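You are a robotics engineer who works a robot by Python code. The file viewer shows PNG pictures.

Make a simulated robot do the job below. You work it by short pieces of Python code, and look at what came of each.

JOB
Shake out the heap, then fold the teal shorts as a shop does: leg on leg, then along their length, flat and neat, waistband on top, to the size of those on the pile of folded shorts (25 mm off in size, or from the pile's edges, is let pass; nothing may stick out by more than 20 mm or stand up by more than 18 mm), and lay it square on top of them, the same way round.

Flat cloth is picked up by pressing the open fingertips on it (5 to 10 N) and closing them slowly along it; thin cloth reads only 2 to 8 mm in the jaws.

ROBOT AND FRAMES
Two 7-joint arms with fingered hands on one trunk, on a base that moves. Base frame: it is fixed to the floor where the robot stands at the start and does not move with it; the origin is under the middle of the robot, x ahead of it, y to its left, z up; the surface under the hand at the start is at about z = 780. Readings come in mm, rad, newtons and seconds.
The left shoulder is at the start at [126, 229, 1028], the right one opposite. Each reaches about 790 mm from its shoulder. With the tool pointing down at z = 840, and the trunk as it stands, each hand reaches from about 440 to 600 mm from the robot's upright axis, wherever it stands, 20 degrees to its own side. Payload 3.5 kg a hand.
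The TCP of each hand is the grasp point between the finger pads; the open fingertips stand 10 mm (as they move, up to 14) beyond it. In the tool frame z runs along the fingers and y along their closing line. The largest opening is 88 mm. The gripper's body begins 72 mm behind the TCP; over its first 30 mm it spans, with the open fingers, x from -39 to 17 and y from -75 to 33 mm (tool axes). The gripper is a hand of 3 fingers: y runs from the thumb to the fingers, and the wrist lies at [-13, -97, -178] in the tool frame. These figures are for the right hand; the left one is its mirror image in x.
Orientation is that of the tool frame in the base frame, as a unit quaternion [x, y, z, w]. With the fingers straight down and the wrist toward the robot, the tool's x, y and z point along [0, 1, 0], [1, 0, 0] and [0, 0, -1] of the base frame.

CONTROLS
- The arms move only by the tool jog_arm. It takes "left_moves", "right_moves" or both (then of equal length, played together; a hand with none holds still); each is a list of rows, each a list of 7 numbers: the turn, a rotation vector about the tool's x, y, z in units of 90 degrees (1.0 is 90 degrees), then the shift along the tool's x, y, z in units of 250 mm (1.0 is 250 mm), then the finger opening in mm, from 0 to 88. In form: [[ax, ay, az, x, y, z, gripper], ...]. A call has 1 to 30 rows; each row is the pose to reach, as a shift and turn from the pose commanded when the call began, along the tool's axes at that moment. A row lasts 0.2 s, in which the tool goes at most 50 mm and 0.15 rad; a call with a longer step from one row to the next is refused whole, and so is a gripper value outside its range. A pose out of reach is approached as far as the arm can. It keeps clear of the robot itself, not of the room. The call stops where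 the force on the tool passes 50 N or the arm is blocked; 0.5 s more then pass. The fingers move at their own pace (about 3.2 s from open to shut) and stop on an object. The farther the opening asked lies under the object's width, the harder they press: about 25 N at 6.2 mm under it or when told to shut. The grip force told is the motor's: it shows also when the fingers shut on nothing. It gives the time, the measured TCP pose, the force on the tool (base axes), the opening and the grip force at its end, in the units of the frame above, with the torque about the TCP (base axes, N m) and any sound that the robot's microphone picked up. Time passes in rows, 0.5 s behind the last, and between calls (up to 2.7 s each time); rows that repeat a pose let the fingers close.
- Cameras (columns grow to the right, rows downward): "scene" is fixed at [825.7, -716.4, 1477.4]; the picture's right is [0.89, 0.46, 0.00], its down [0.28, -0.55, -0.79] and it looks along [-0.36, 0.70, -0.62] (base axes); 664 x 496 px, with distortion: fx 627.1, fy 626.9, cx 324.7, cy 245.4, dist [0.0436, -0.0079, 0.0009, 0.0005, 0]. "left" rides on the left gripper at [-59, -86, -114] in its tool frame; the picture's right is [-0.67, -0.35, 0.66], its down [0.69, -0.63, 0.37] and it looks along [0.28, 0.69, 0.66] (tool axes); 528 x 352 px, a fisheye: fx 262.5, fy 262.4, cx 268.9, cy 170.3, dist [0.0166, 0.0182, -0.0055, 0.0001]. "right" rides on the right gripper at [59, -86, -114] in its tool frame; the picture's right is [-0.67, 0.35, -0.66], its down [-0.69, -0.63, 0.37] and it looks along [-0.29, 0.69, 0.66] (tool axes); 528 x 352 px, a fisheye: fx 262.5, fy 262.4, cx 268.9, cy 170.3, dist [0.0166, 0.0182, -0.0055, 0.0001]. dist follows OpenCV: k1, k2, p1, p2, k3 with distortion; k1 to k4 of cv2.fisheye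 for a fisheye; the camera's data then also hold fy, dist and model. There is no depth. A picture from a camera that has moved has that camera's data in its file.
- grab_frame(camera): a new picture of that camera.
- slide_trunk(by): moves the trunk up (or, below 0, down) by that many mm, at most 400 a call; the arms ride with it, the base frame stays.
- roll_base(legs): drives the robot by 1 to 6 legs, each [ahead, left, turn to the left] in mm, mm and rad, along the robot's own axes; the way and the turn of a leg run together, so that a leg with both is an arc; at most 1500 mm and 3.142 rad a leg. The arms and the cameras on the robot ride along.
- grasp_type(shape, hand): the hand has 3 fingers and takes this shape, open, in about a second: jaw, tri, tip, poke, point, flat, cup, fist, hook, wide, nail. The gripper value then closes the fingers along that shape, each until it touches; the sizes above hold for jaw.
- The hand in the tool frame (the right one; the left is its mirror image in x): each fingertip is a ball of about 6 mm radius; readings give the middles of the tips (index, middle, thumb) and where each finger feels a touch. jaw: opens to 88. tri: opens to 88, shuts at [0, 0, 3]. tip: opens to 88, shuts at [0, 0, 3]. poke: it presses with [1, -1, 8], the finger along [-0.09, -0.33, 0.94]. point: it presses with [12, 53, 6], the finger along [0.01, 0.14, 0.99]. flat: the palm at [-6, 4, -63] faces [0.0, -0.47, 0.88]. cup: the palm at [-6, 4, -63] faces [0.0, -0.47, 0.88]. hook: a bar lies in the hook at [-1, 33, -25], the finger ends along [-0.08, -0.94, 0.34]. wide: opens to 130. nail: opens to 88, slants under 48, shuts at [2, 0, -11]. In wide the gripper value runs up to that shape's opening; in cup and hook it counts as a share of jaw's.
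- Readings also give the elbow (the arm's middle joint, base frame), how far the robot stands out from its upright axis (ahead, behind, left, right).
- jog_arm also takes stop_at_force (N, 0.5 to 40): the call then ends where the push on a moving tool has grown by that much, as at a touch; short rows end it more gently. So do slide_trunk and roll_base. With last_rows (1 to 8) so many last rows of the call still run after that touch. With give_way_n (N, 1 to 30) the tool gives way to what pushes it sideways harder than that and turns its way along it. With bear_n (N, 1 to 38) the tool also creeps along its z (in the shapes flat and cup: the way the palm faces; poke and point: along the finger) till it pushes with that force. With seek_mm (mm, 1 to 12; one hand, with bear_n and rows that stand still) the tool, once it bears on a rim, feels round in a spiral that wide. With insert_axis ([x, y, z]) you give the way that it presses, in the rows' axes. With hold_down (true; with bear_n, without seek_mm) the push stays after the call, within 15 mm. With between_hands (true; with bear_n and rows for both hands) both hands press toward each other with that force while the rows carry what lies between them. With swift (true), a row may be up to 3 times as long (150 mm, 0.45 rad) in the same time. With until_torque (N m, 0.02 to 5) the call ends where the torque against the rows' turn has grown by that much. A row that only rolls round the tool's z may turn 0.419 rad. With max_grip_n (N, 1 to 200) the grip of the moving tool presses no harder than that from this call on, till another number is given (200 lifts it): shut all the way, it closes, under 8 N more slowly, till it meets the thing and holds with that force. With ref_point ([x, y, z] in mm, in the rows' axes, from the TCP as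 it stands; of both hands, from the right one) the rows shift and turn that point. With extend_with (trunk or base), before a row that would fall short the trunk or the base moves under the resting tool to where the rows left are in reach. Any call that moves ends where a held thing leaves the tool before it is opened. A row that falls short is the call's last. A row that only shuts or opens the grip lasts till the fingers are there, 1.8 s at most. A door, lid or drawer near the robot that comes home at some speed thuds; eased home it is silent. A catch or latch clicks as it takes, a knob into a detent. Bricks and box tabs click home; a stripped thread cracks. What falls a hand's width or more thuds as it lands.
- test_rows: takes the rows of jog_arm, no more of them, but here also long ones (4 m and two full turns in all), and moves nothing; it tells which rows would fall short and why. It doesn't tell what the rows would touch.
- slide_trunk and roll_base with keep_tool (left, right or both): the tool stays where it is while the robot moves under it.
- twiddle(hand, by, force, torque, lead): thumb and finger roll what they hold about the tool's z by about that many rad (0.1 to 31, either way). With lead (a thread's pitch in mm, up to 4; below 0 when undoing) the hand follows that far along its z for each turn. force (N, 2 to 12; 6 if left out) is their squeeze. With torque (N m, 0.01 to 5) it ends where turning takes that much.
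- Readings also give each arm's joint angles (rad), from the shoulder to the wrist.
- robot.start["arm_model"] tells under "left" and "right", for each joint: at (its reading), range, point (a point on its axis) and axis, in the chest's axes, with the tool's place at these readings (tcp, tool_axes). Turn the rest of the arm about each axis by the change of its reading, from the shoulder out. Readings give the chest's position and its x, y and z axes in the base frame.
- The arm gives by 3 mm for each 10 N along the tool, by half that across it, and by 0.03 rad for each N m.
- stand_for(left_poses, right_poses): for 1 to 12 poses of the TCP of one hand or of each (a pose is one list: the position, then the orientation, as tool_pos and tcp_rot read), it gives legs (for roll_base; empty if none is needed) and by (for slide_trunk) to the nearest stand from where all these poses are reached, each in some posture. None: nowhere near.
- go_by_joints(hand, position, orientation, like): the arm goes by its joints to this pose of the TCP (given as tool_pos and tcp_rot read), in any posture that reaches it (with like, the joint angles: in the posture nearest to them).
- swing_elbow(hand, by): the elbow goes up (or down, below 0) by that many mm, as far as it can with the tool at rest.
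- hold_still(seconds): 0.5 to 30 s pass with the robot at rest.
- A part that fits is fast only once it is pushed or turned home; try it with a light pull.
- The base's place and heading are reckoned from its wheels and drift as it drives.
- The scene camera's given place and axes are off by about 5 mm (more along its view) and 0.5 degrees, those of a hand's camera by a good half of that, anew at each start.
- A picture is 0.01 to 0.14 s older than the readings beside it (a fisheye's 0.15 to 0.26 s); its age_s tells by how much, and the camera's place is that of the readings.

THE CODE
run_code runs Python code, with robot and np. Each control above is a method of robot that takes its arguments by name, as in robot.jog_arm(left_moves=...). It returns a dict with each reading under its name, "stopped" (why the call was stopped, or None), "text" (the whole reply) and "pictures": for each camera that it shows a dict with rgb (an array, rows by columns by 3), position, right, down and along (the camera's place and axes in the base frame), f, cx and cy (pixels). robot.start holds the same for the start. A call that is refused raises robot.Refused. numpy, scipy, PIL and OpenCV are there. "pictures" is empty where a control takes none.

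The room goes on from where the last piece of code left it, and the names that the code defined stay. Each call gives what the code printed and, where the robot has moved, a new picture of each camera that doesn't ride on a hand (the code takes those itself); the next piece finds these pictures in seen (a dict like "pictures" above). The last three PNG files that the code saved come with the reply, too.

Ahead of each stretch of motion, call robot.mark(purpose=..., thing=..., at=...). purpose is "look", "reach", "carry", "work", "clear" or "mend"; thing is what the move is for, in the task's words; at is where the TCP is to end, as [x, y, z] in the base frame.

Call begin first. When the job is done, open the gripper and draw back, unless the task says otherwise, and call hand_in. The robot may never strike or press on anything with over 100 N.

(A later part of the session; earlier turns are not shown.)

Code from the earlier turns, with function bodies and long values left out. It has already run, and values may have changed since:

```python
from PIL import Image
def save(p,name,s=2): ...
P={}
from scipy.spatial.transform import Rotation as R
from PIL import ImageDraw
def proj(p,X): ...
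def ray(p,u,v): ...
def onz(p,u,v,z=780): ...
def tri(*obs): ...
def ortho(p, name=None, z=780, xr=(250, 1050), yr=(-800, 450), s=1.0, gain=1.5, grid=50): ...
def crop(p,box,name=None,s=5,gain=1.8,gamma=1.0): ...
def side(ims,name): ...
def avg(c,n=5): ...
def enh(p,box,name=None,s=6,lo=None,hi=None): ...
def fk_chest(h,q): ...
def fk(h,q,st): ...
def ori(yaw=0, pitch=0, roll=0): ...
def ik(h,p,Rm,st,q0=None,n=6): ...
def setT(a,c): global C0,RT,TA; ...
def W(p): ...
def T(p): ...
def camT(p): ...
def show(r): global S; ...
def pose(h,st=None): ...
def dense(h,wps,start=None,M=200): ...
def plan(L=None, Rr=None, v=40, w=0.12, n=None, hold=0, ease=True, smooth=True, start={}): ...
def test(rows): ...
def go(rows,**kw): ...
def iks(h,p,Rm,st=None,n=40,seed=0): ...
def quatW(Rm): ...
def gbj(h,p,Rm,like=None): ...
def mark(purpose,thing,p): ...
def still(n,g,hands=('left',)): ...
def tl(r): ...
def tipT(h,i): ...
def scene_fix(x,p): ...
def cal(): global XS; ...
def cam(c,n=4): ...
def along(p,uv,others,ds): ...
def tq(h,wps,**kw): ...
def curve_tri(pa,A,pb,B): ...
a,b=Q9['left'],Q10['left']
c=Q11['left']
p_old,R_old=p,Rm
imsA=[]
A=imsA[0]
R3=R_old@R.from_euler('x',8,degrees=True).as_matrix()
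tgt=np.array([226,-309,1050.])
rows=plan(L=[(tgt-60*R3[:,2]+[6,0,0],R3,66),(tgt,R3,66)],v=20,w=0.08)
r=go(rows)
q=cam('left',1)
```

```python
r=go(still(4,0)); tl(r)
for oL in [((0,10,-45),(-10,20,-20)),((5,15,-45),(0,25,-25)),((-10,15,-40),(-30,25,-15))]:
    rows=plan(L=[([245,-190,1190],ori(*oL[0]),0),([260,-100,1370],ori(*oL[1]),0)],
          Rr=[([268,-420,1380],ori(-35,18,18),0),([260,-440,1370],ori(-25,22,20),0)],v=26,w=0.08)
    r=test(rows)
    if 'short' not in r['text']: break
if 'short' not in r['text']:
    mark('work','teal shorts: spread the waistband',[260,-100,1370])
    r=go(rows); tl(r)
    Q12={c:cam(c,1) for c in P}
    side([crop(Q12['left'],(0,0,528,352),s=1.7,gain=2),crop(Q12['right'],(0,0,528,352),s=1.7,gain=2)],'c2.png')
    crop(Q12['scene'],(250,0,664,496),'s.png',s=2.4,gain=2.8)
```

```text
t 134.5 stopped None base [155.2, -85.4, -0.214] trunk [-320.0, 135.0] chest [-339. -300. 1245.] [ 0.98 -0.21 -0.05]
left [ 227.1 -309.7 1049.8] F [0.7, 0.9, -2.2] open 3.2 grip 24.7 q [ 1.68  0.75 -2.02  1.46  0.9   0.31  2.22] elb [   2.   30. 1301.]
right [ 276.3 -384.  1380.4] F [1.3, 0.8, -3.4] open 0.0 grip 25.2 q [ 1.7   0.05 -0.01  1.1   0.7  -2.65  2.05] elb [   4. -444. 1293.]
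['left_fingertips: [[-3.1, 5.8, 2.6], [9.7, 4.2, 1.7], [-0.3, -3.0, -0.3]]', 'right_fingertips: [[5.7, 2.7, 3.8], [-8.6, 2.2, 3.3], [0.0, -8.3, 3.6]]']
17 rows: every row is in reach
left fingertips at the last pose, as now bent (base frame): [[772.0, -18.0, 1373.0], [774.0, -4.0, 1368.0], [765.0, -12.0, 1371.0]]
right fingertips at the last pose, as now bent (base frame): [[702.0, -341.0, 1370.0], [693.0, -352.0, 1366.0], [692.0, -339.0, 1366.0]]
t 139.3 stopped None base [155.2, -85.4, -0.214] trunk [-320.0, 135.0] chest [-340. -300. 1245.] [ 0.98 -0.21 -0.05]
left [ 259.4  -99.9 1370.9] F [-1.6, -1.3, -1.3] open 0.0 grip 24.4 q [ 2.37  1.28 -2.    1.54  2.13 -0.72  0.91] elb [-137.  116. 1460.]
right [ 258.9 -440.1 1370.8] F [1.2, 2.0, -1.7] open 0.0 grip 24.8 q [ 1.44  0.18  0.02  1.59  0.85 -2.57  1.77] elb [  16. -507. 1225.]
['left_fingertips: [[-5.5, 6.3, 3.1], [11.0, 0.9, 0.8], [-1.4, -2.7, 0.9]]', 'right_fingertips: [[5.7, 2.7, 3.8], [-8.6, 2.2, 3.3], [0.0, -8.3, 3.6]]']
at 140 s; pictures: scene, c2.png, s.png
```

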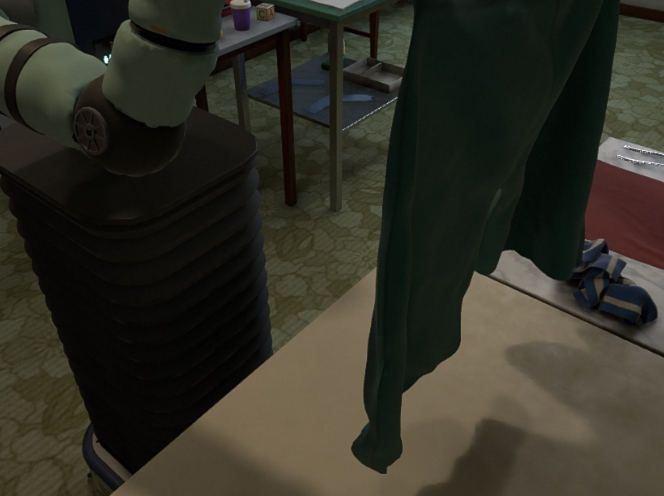

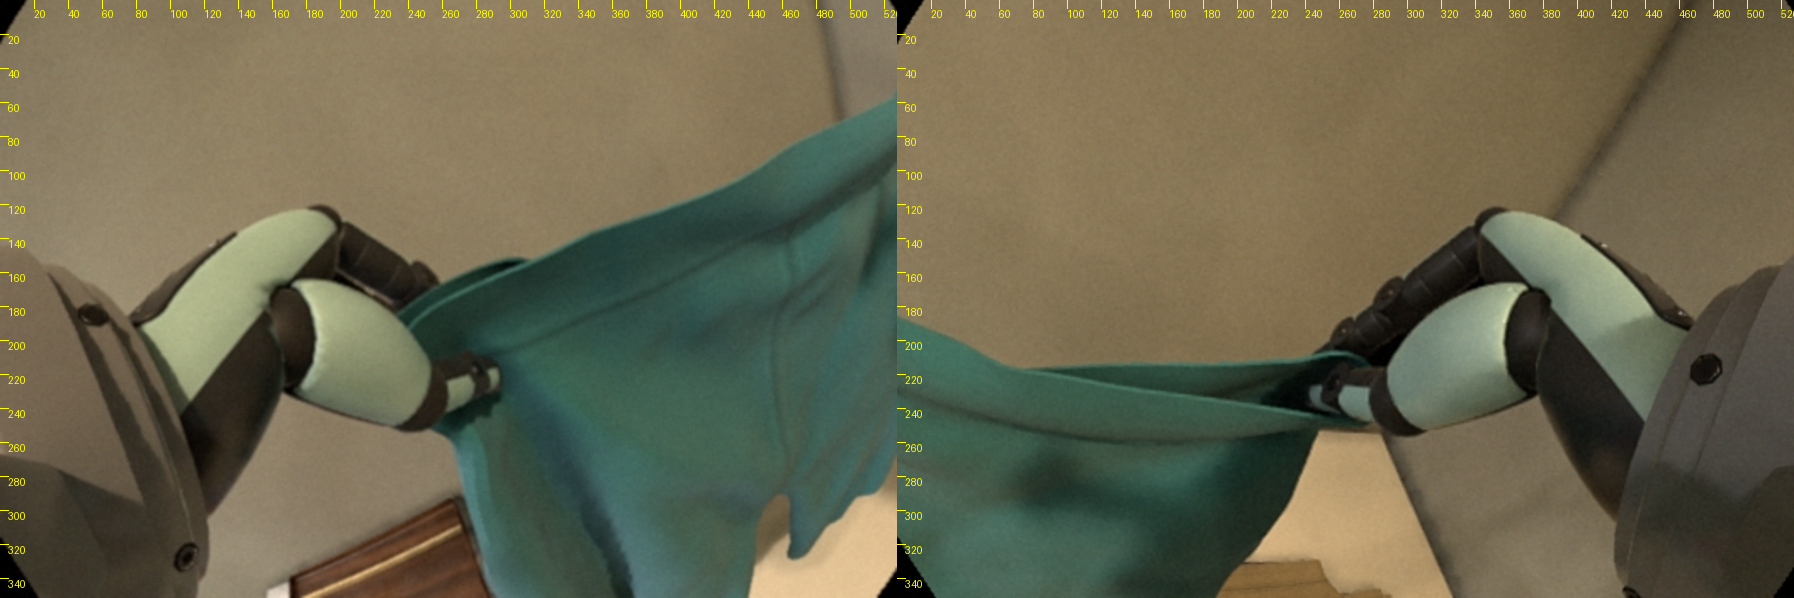

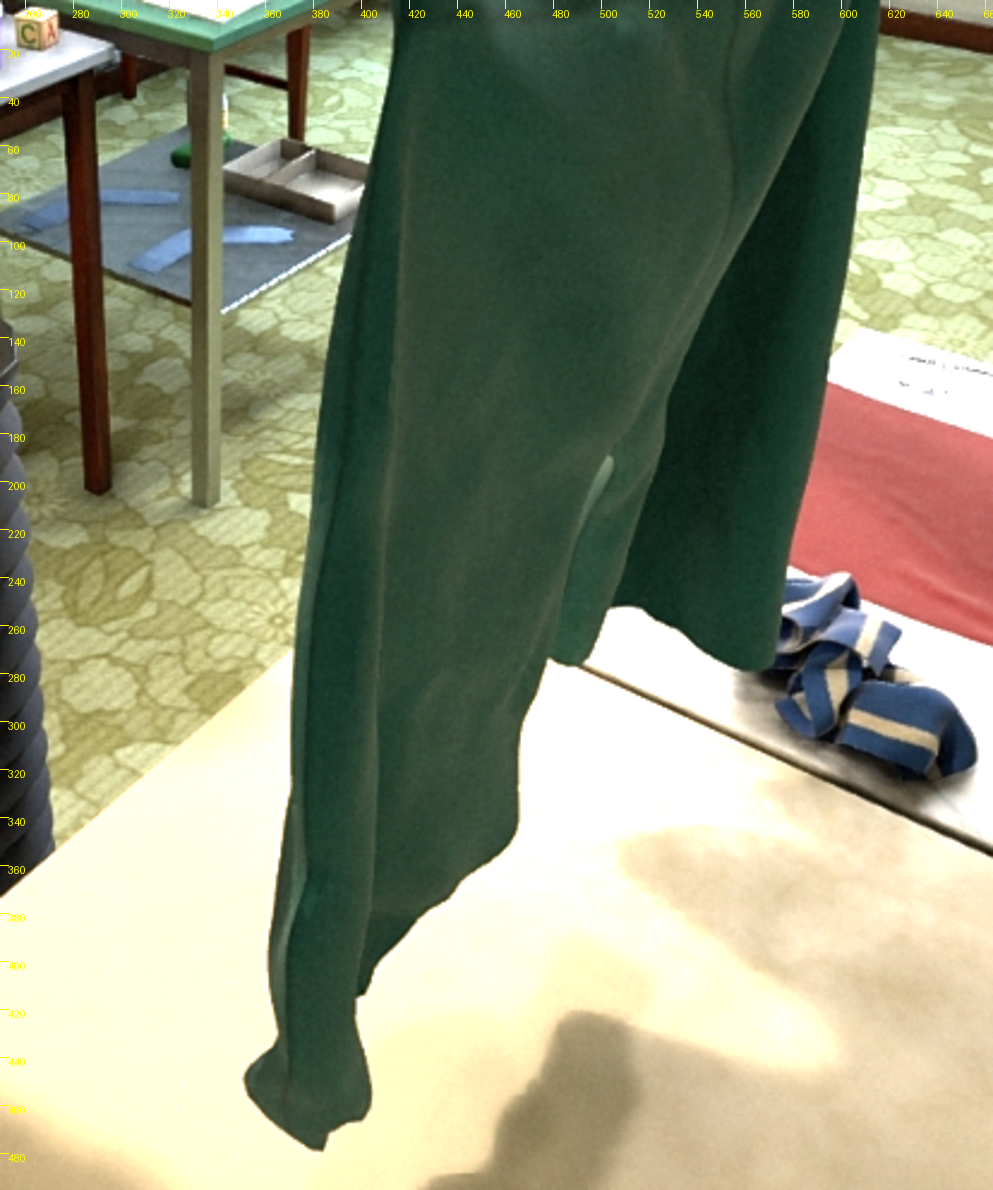

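```python
def rows_abs(seq):
    # seq: {hand: [(pos,R,grip),...]} one entry a row
    out={}
    for h,L in seq.items():
        p0,R0=pose(h)
        out[h+'_moves']=[list(R.from_matrix(R0.T@Rm).as_rotvec()/(np.pi/2))+list(R0.T@(np.array(p)-p0)/250)+[float(g)] for p,Rm,g in L]
    return out
pl,Rl=pose('left'); pr,Rr_=pose('right')
pl=pl+[0,-5,0]; pr=pr+[0,-2,0]
offs=[(10,30),(25,45),(-25,-35),(-25,-35),(25,45),(-25,-35),(-25,-35),(25,45),(-20,-30),(-10,-20),(0,-10),(0,-10)]
rows=rows_abs({'left':[(pl+[x,0,z],Rl,0) for x,z in offs],'right':[(pr+[x,0,z],Rr_,0) for x,z in offs]})
r=test(rows)
if 'short' not in r['text']:
    mark('work','teal shorts: shake out',pl)
    r=go(rows,swift=True); tl(r)
    Q12={c:cam(c,1) for c in P}
    side([crop(Q12['left'],(0,0,528,352),s=1.7,gain=2),crop(Q12['right'],(0,0,528,352),s=1.7,gain=2)],'c2.png')
```

```text
12 rows: every row is in reach
left fingertips at the last pose, as now bent (base frame): [[771.0, -24.0, 1362.0], [772.0, -7.0, 1357.0], [764.0, -17.0, 1360.0]]
right fingertips at the last pose, as now bent (base frame): [[701.0, -343.0, 1360.0], [693.0, -354.0, 1356.0], [691.0, -341.0, 1355.0]]
t 146.6 stopped None base [155.3, -85.4, -0.214] trunk [-320.0, 135.0] chest [-339. -300. 1244.] [ 0.98 -0.21 -0.05]
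left [ 260.7 -105.7 1360.6] F [0.0, -1.2, -1.4] open 0.0 grip 24.8 q [ 2.39  1.26 -2.05  1.57  2.1  -0.67  0.93] elb [-136.  111. 1463.]
right [ 260.4 -443.3 1359.7] F [0.1, 0.5, -0.7] open 0.0 grip 25.1 q [ 1.41  0.2  -0.01  1.62  0.86 -2.55  1.78] elb [  15. -515. 1215.]
['left_fingertips: [[-6.0, 6.0, 3.9], [10.7, 0.3, 0.3], [-1.4, -2.7, 0.9]]', 'right_fingertips: [[4.8, 2.3, 2.9], [-8.6, 2.2, 3.3], [0.0, -8.3, 3.6]]']
at 147 s; pictures: scene, c2.png
```

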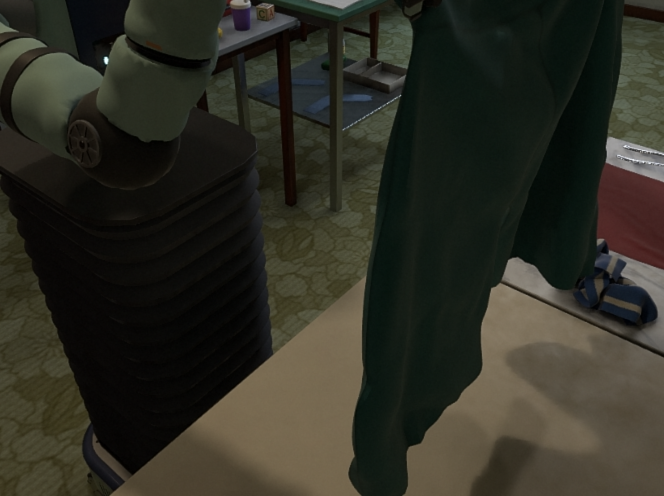

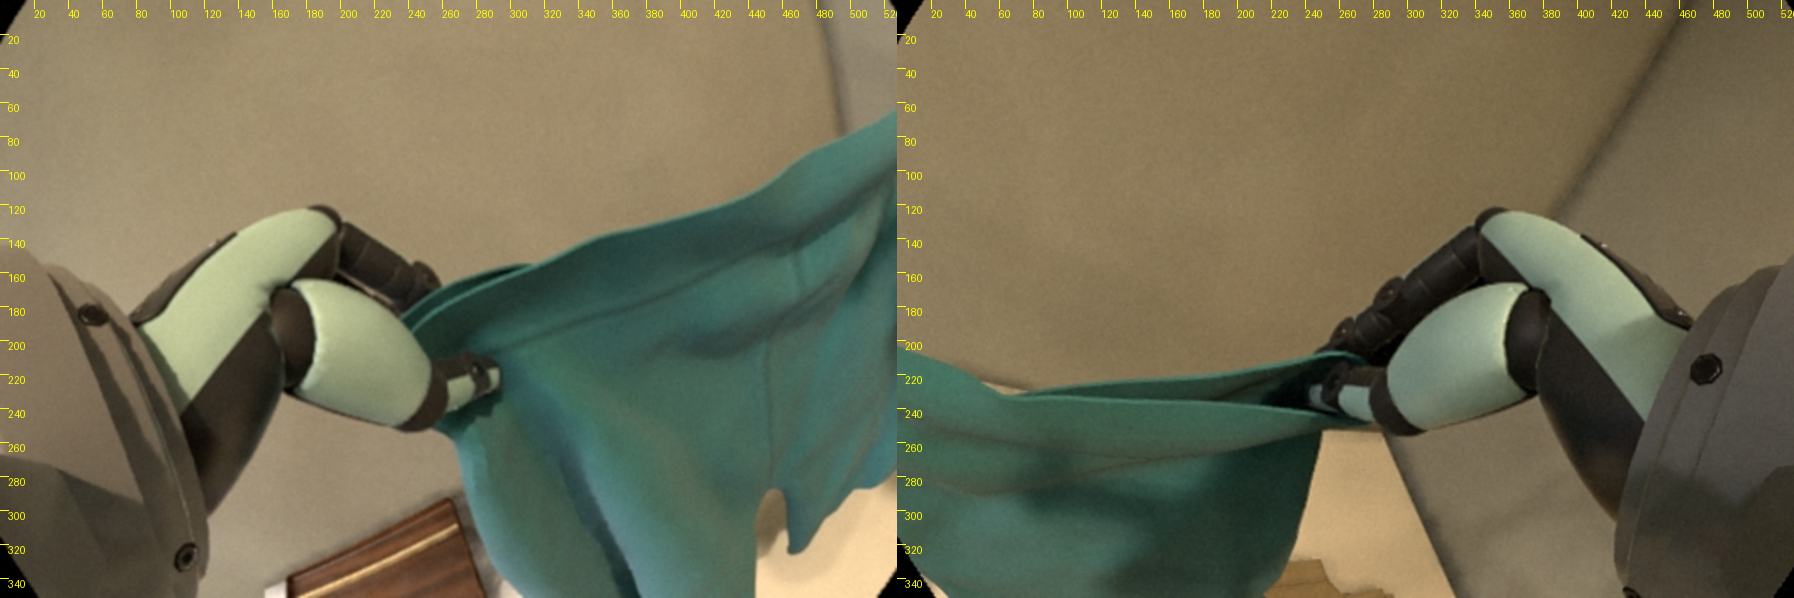

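```python
def sim(path,model,L=455,N=14,mu=0.8,drag=0.6,dt=0.002):
    # path: rows (x,z) mm in table frame, 0.2 s each, first entry = start
    path=np.array(path,float); Tt=0.2*(len(path)-1)+1.0; l=L/N
    X=np.stack([np.full(N+1,path[0,0]),path[0,1]-l*np.arange(N+1)],1); V=np.zeros_like(X)
    h=path[0].copy(); h1=h.copy(); log=[]; tk=0.2*np.arange(len(path)); land=None
    for k in range(int(Tt/dt)):
        t=k*dt; dl,tau=model
        u=np.array([np.interp(t-dl,tk,path[:,i]) for i in range(2)])
        h1+=(u-h1)*dt/tau; h+=(h1-h)*dt/tau
        V[:,1]-=9810*dt; V*=1-drag*dt; Y=X+V*dt; Y[0]=h
        for it in range(6):
            for par in (0,1):
                i=np.arange(par,N,2); d=Y[i+1]-Y[i]; n=np.linalg.norm(d,axis=1,keepdims=True); c=(n-l)*d/n
                w0=np.where(i==0,0,.5)[:,None]; Y[i]+=c*w0; Y[i+1]-=c*(1-w0)
        pen=np.maximum(782-Y[:,1],0); Y[:,1]+=pen
        dx=Y[:,0]-X[:,0]; Y[:,0]-=np.sign(dx)*np.minimum(np.abs(dx),mu*pen); Y[0]=h
        V=(Y-X)/dt; X=Y
        if land is None and pen[-1]>0: land=(round(t,2),round(X[-1,0]))
        if k%100==0: log.append(X.copy())
    return land,X,log
path=[(160,1350),(140,1350),(110,1350),(100,1350),(160,1350),(255,1345),(315,1300),(310,1215),(270,1130),(225,1060),(180,995),(140,940),(105,895),(75,860),(50,835),(35,820),(28,812)]
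I=Image.new('RGB',(1600,700),'white');D=ImageDraw.Draw(I)
for j,m in enumerate([(0.15,0.05),(0.02,0.115)]):
    land,X,log=sim(path,m); print(m,land,X[-1].round(0),max(q[-1,0] for q in log).round(0))
    for q in log: D.line([(j*800+p[0]+50,1420-p[1]) for p in q],fill='blue')
I.save('sim.png')
```

```text
(0.15, 0.05) (1.72, 507) [453. 782.] 503.0
(0.02, 0.115) (1.67, 462) [436. 782.] 445.0
at 147 s; pictures: sim.png
```

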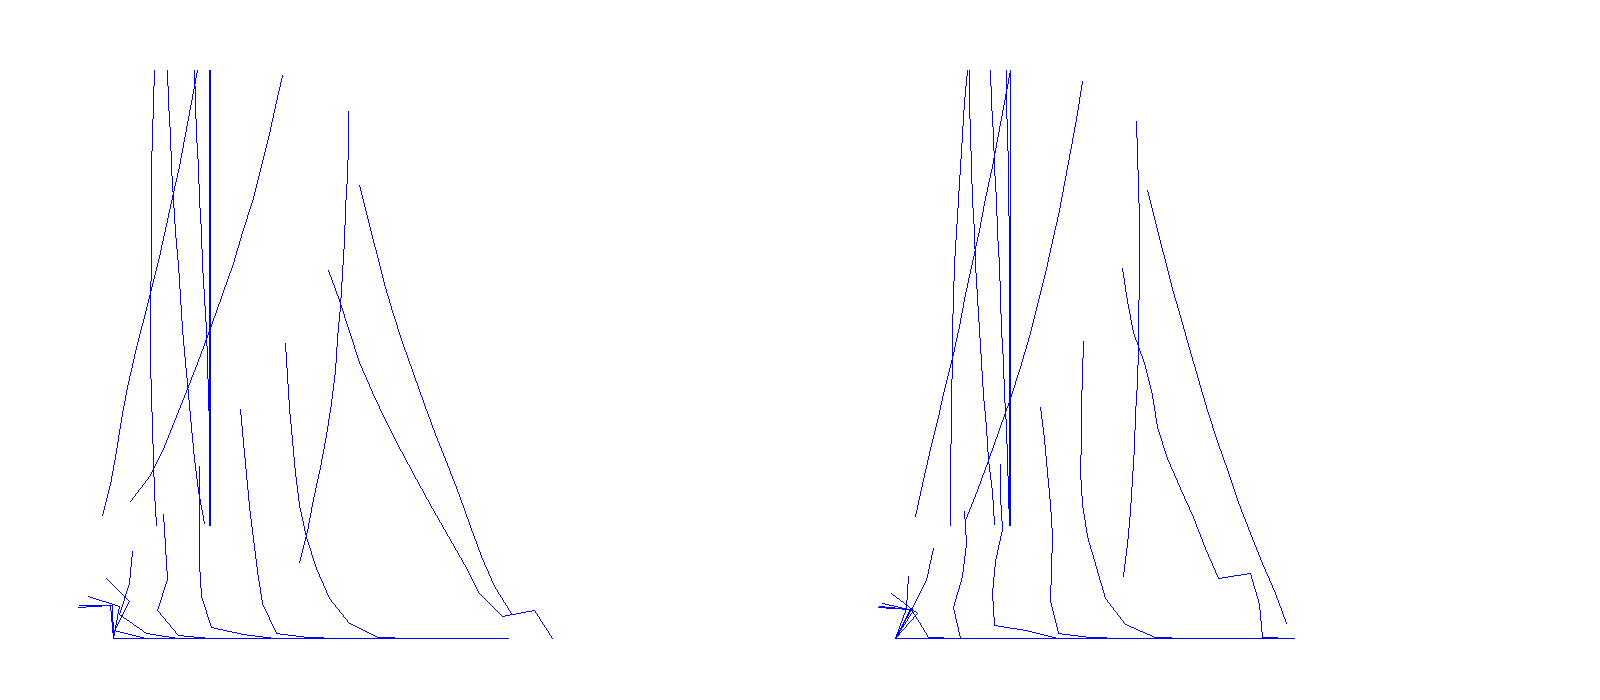

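```python
path=[(160,1360),(135,1355),(85,1350),(60,1345),(125,1345),(245,1345),(325,1315),(330,1245),(290,1160),(235,1085),(185,1020),(143,962),(108,915),(80,878),(58,850),(42,830),(32,818),(28,812)]
for j,m in enumerate([(0.15,0.05),(0.02,0.115)]):
    land,X,log=sim(path,m); print(m,land,X[-1].round(0),max(q[-1,0] for q in log).round(0))
pit=[22,22,22,24,32,42,48,48,46,44,42,40,38,37,36,35,35]
def lay_rows(dx):
    n=len(path)-1; L=[];Rr=[]
    for i,(x,z) in enumerate(path[1:]):
        f=min(1,(i+1)/7)
        L.append(([x+dx,-104,z],ori(-10+5*f,pit[i],-20-8*f),0)); Rr.append(([x+dx,-446,z],ori(-25+15*f,pit[i],20+8*f),0))
    return rows_abs({'left':L,'right':Rr})
rows=lay_rows(100); r=test(rows)
```

```text
(0.15, 0.05) (1.87, 540) [414. 782.] 572.0
(0.02, 0.115) (1.81, 512) [424. 782.] 514.0
17 rows: every row is in reach
left fingertips at the last pose, as now bent (base frame): [[641.0, 6.0, 814.0], [639.0, 22.0, 805.0], [633.0, 12.0, 809.0]]
right fingertips at the last pose, as now bent (base frame): [[570.0, -315.0, 813.0], [565.0, -327.0, 806.0], [562.0, -314.0, 805.0]]
at 150 s; pictures: scene
```

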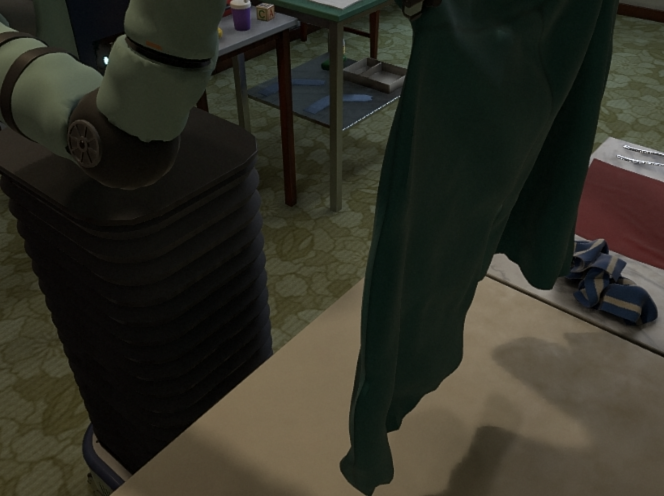

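```python
head=[(160,1360),(135,1355),(85,1350),(55,1345),(120,1345),(245,1345)]
tail=[(140,965),(108,918),(80,880),(58,850),(42,830),(32,818),(28,812)]
cands={'a':[(325,1325),(335,1270),(300,1195),(245,1110),(188,1030)],
'b':[(325,1335),(335,1290),(305,1200),(250,1110),(190,1030)],
'c':[(325,1310),(335,1255),(295,1190),(235,1115),(182,1035)],
'd':[(325,1340),(338,1305),(315,1215),(255,1115),(190,1030)]}
for k,mid in cands.items():
    for m in [(0.15,0.05),(0.08,0.085),(0.02,0.115)]:
        land,X,log=sim(head+mid+tail,m,N=12); print(k,m,land,X[-1].round(0),max(q[-1,0] for q in log).round(0))
```

```text
a (0.15, 0.05) (1.91, 519) [399. 782.] 581.0
a (0.08, 0.085) (1.89, 510) [403. 782.] 554.0
a (0.02, 0.115) (1.86, 497) [406. 782.] 524.0
b (0.15, 0.05) (1.92, 521) [402. 782.] 589.0
b (0.08, 0.085) (1.9, 510) [405. 782.] 560.0
b (0.02, 0.115) (1.87, 495) [408. 782.] 528.0
c (0.15, 0.05) (1.91, 515) [380. 782.] 575.0
c (0.08, 0.085) (1.89, 507) [389. 782.] 550.0
c (0.02, 0.115) (1.86, 496) [393. 782.] 521.0
d (0.15, 0.05) (1.93, 519) [401. 782.] 595.0
d (0.08, 0.085) (1.91, 508) [404. 782.] 566.0
d (0.02, 0.115) (1.89, 492) [407. 782.] 533.0
at 150 s; pictures: none, as the robot has not moved
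```

```python
for X in (450,470,490):
  for pt in (55,):
    rows=plan(L=[([380,-104,1330],ori(-8,42,-15),0),([X,-104,1270],ori(-5,pt,-10),0),([X-40,-104,1190],ori(-5,pt,-12),0),([150,-104,950],ori(-5,40,-25),0)],
              Rr=[([380,-446,1330],ori(-12,42,15),0),([X,-446,1270],ori(0,pt,10),0),([X-40,-446,1190],ori(0,pt,12),0),([150,-446,950],ori(-5,40,25),0)],v=35)
    print(X,pt,[l for l in robot.test_rows(**rows)['text'].split('\n') if 'fingertips' not in l])
```

```text
450 55 ['every row is in reach']
470 55 ['every row is in reach']
490 55 ['every row is in reach']
at 154 s; pictures: scene
```

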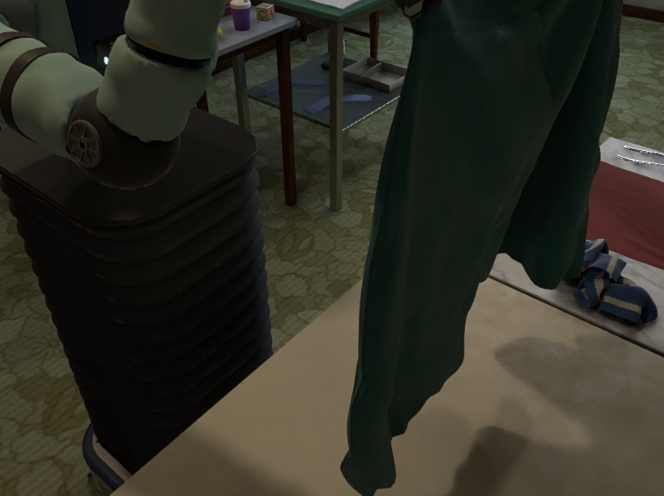

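```python
path=[(275,1358),(310,1352),(356,1342),(402,1328),(448,1312),(492,1292),(496,1250),(478,1207),(446,1172),(412,1138),(378,1104),(344,1070),(310,1037),(276,1004),(242,974),(210,948),(182,927),(160,912),(148,904)]
pit=[25,30,36,43,50,55,55,55,54,53,51,49,47,45,43,41,40,39,39]
L=[];Rr=[]
for i,(x,z) in enumerate(path):
    f=min(1,(i+1)/6); g=max(0,(i-6)/12)
    L.append(([x,-103,z],ori(-10+5*f,pit[i],-20+10*f-15*g),0)); Rr.append(([x,-446,z],ori(-25+25*f-5*g,pit[i],20-10*f+15*g),0))
rows=rows_abs({'left':L,'right':Rr}); r=test(rows)
print(max(np.linalg.norm(np.diff(np.array(rows[k])[:,3:6],axis=0),axis=1).max()*250 for k in rows))
if 'short' not in r['text']:
    mark('carry','teal shorts: lay them flat on the table',[148,-103,904])
    t0=r.get('time')
    r=go(rows); tl(r)
    Q13={c:cam(c,1) for c in P}
    side([crop(Q13['left'],(0,0,528,352),s=1.7,gain=2),crop(Q13['right'],(0,0,528,352),s=1.7,gain=2)],'c2.png')
    ortho(Q13['scene'],'o1.png',xr=(-100,700),yr=(-700,200),s=1.2,gain=2)
```

```text
19 rows: every row is in reach
left fingertips at the last pose, as now bent (base frame): [[661.0, 3.0, 906.0], [659.0, 19.0, 898.0], [653.0, 8.0, 901.0]]
right fingertips at the last pose, as now bent (base frame): [[589.0, -320.0, 905.0], [586.0, -332.0, 899.0], [581.0, -319.0, 897.0]]
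48.70318264754368
t 161.6 stopped None base [155.2, -85.4, -0.214] trunk [-320.0, 135.0] chest [-341. -301. 1244.] [ 0.98 -0.21 -0.05]
left [ 144.9 -103.   903. ] F [0.2, -3.3, -0.1] open 0.0 grip 25.0 q [ 0.5   1.04 -1.2   1.96 -0.52 -1.02  2.63] elb [-175.  174. 1098.]
right [ 145.7 -443.9  904.1] F [1.2, 0.0, -0.9] open 0.0 grip 24.6 q [ 0.07  0.42 -0.6   1.93 -0.52 -0.88  1.83] elb [-272. -650.  963.]
['left_fingertips: [[-5.9, 6.7, 3.3], [6.5, 1.8, 1.6], [-3.6, -3.2, 0.6]]', 'right_fingertips: [[4.8, 2.3, 2.9], [-8.6, 2.2, 3.3], [0.6, -7.5, 3.2]]']
at 162 s; pictures: scene, c2.png, o1.png
```

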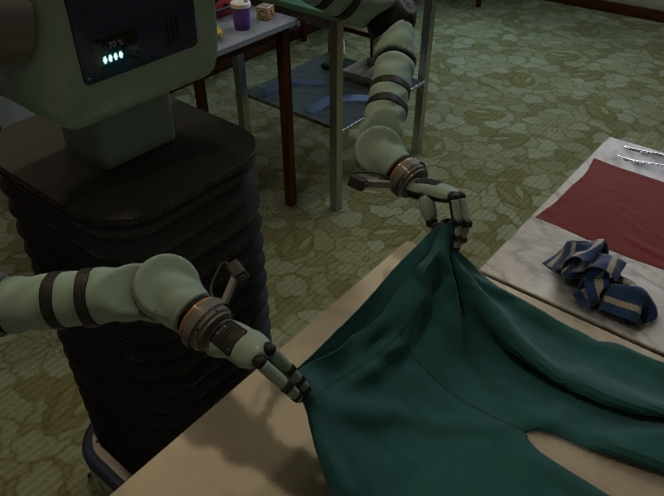

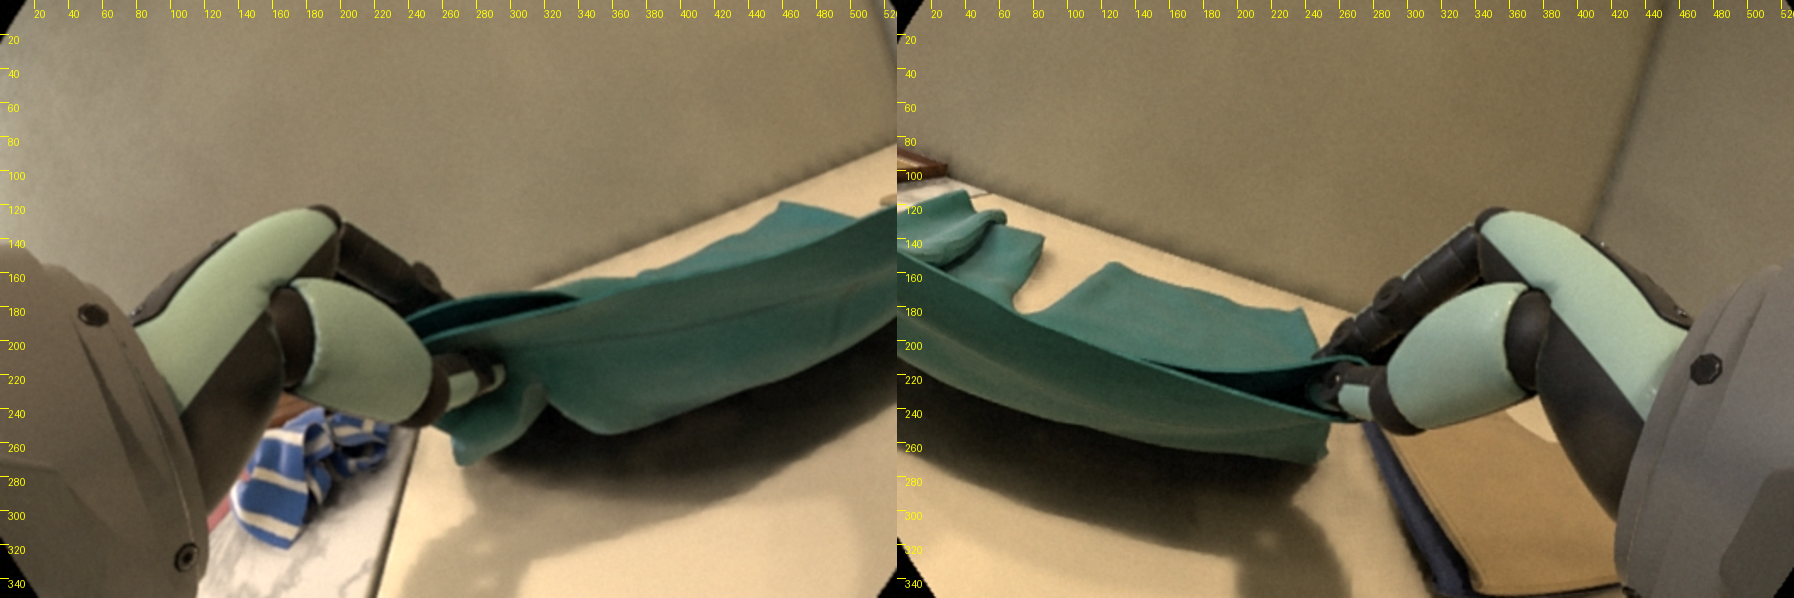

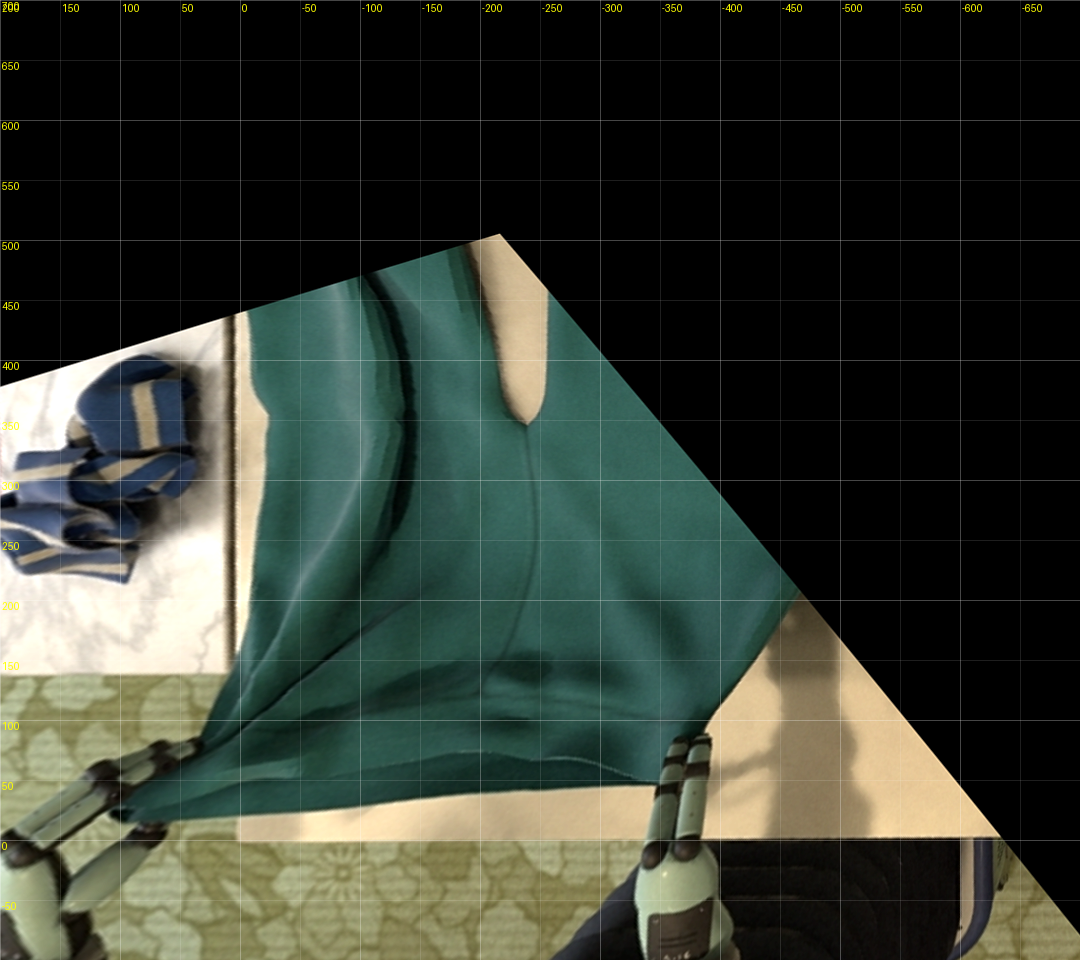

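```python
q=cam('right',4)
for uv in [(128,154),(237,181),(87,138),(78,184),(40,112),(251,266)]: print(uv,onz(q,*uv,784).round(0))
print(onz(Q13['left'],458,119,784).round(0))
ortho(q,'o1.png',z=784,xr=(100,700),yr=(-700,100),s=1.4,gain=1.8)
```

```text
(128, 154) [ 557. -271.  784.]
(237, 181) [ 627. -531.  784.]
(87, 138) [ 567. -165.  784.]
(78, 184) [ 350. -254.  784.]
(40, 112) [635.  17. 784.]
(251, 266) [ 275. -509.  784.]
[ 624. -560.  784.]
at 162 s; pictures: o1.png
```

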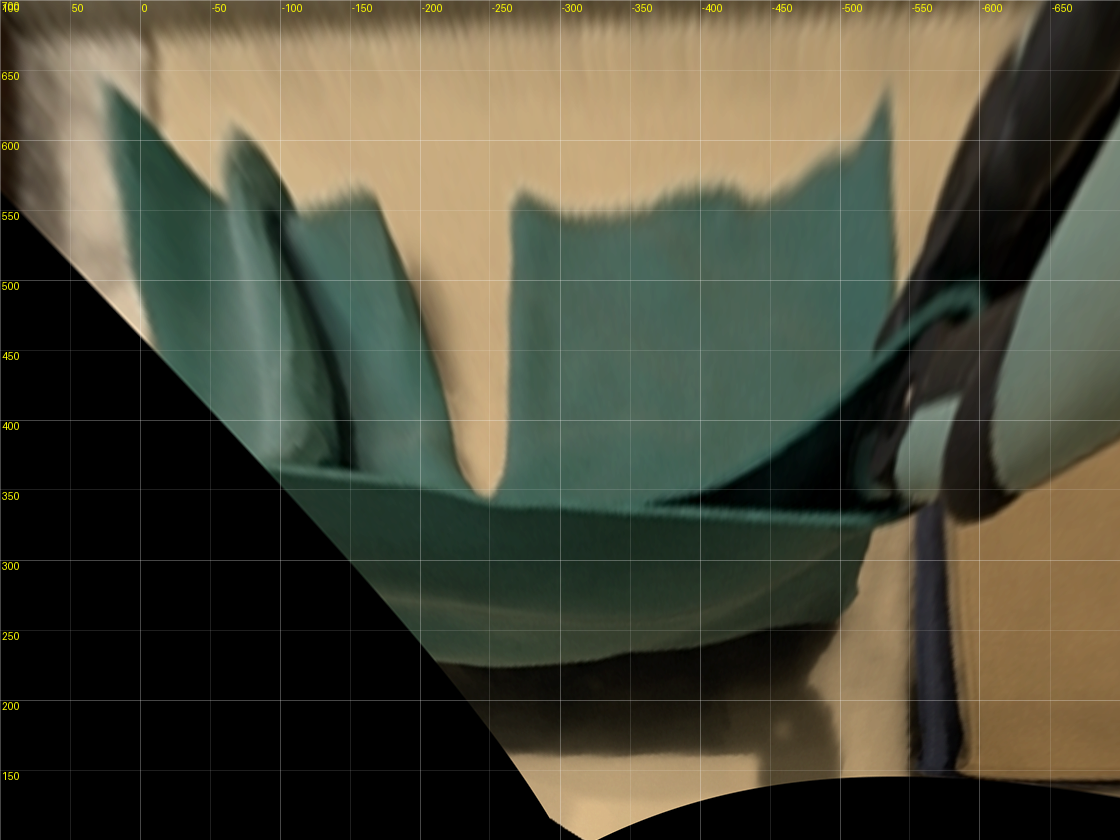

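```python
mark('carry','teal shorts: lay them flat on the table',[45,-90,810])
r=robot.roll_base(legs=[[-92,12,0]]); show(r); tl(r)
pl,Rl=pose('left'); pr,Rr_=pose('right')
rows=plan(L=[([52,-89,850],ori(-5,42,-25),0),([48,-88,812],ori(-5,45,-25),0)],Rr=[([40,-433,850],ori(-5,42,25),0),([33,-433,812],ori(-5,45,25),0)],v=20)
r=test(rows)
if 'short' not in r['text']:
    r=go(rows); tl(r)
Q13={c:cam(c,2) for c in P}
side([crop(Q13['left'],(0,0,528,352),s=1.7,gain=2),crop(Q13['right'],(0,0,528,352),s=1.7,gain=2)],'c2.png')
ortho(Q13['scene'],'o1.png',z=784,xr=(-100,600),yr=(-700,200),s=1.4,gain=2)
```

```text
t 163.9 stopped None base [63.3, -52.3, -0.214] trunk [-319.0, 135.0] chest [-436. -288. 1244.] [ 0.98 -0.21 -0.05]
left [ 50.8 -89.5 903.1] F [-0.7, -2.5, -0.6] open 0.0 grip 25.0 q [ 0.51  1.04 -1.2   1.96 -0.52 -1.02  2.63] elb [-269.  187. 1098.]
right [  52.1 -430.6  904. ] F [-0.8, 0.0, 0.0] open 0.0 grip 25.1 q [ 0.07  0.42 -0.6   1.93 -0.52 -0.88  1.83] elb [-364. -638.  963.]
['left_fingertips: [[-5.9, 6.7, 3.3], [6.5, 1.8, 1.6], [-3.6, -3.2, 0.6]]', 'right_fingertips: [[4.8, 2.3, 2.9], [-8.6, 2.2, 3.3], [0.6, -7.5, 3.2]]']
7 rows: every row is in reach
left fingertips at the last pose, as now bent (base frame): [[570.0, 38.0, 816.0], [568.0, 50.0, 808.0], [561.0, 40.0, 811.0]]
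right fingertips at the last pose, as now bent (base frame): [[482.0, -286.0, 813.0], [478.0, -298.0, 807.0], [476.0, -285.0, 806.0]]
t 165.9 stopped None base [63.7, -52.4, -0.214] trunk [-319.0, 135.0] chest [-435. -288. 1245.] [ 0.98 -0.21 -0.05]
left [ 48.5 -88.6 812. ] F [0.2, -3.7, 0.6] open 0.0 grip 25.4 q [ 0.32  0.78 -1.11  1.57 -1.   -0.96  2.88] elb [-301.  139. 1025.]
right [  34. -433.  812.] F [0.6, 0.2, 0.8] open 0.0 grip 25.0 q [-0.01  0.3  -0.62  1.57 -1.26 -0.73  2.41] elb [-391. -602.  950.]
['left_fingertips: [[-5.9, 6.6, 3.8], [6.5, 1.8, 1.6], [-3.6, -3.2, 0.6]]', 'right_fingertips: [[4.8, 0.8, 3.0], [-8.6, 2.2, 3.3], [0.6, -7.5, 3.2]]']
at 166 s; pictures: scene, c2.png, o1.png
```

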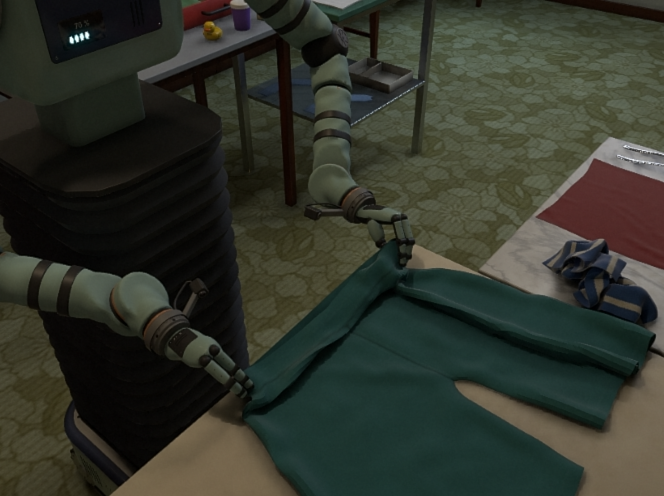

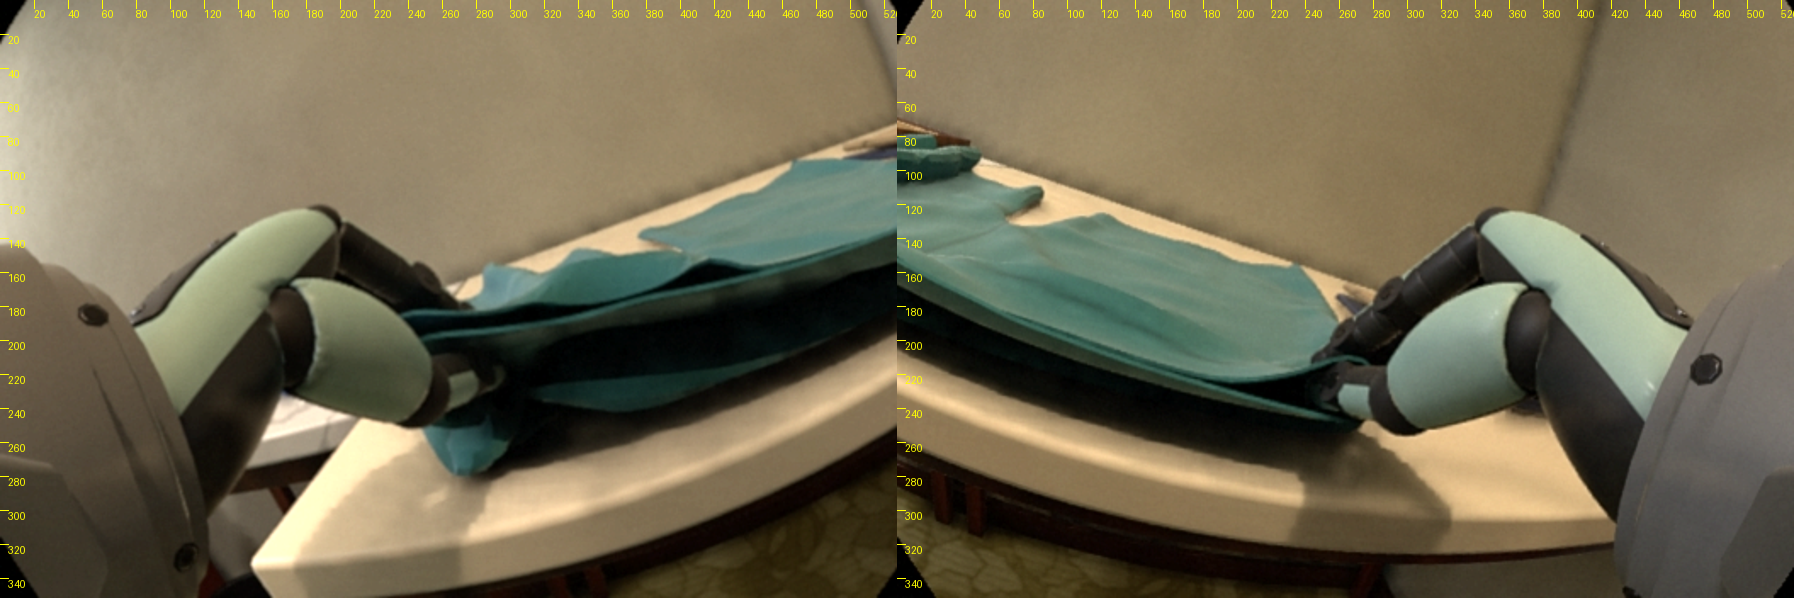

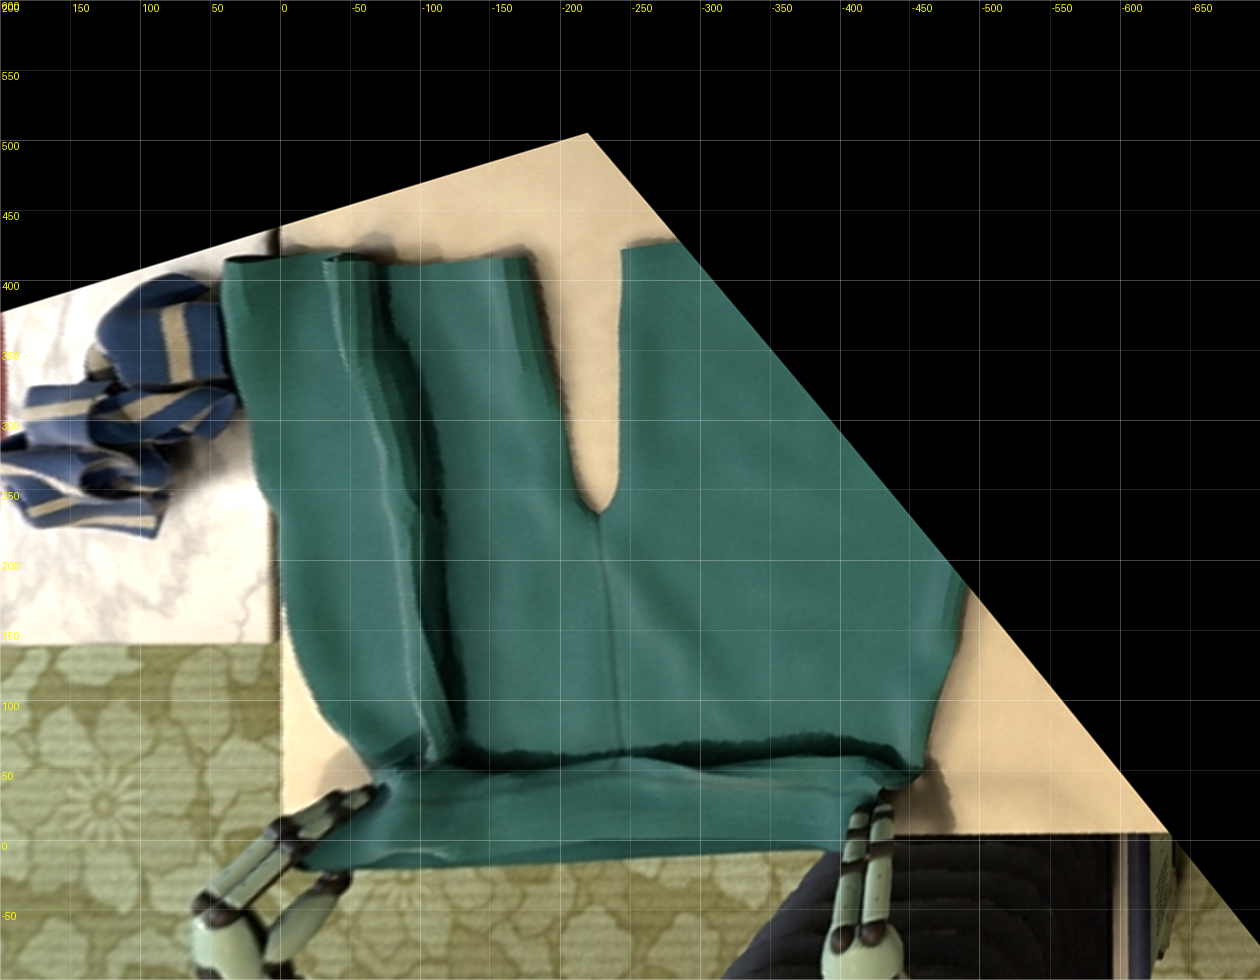

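```python
for o in [(45,30),(35,35),(28,38),(20,42)]:
    rows=plan(L=[([-22,-84,803],ori(-5,o[0],-o[1]),0)],Rr=[([-12,-436,803],ori(0,o[0],o[1]),0)],v=12)
    r=test(rows)
    if 'short' not in r['text']: break
if 'short' not in r['text']:
    mark('carry','teal shorts: lay them flat on the table',[-22,-84,803])
    r=go(rows); tl(r)
Q13={c:cam(c,2) for c in P}
side([crop(Q13['left'],(0,0,528,352),s=1.7,gain=2),crop(Q13['right'],(0,0,528,352),s=1.7,gain=2)],'c2.png')
ortho(Q13['scene'],'o1.png',z=784,xr=(-150,550),yr=(-700,200),s=1.4,gain=2)
```

```text
8 rows: every row is in reach
left fingertips at the last pose, as now bent (base frame): [[502.0, 58.0, 806.0], [500.0, 69.0, 798.0], [494.0, 60.0, 802.0]]
right fingertips at the last pose, as now bent (base frame): [[435.0, -278.0, 804.0], [433.0, -291.0, 798.0], [430.0, -278.0, 797.0]]
t 168.1 stopped None base [63.7, -52.4, -0.214] trunk [-319.0, 135.0] chest [-435. -289. 1244.] [ 0.98 -0.21 -0.05]
left [-21.9 -84.3 801.6] F [0.2, -5.4, -0.4] open 0.0 grip 24.7 q [ 0.12  0.81 -1.06  1.67 -1.18 -1.    3.  ] elb [-358.  150. 1018.]
right [ -12.7 -435.6  802.5] F [1.8, 3.1, -0.7] open 0.0 grip 25.3 q [-0.1   0.4  -0.68  1.64 -1.4  -0.69  2.63] elb [-422. -631.  959.]
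['left_fingertips: [[-5.9, 6.6, 3.8], [6.5, 1.8, 1.6], [-3.6, -3.2, 0.6]]', 'right_fingertips: [[4.8, 0.8, 3.0], [-8.6, 2.2, 3.3], [0.6, -7.5, 3.2]]']
at 168 s; pictures: scene, c2.png, o1.png
```

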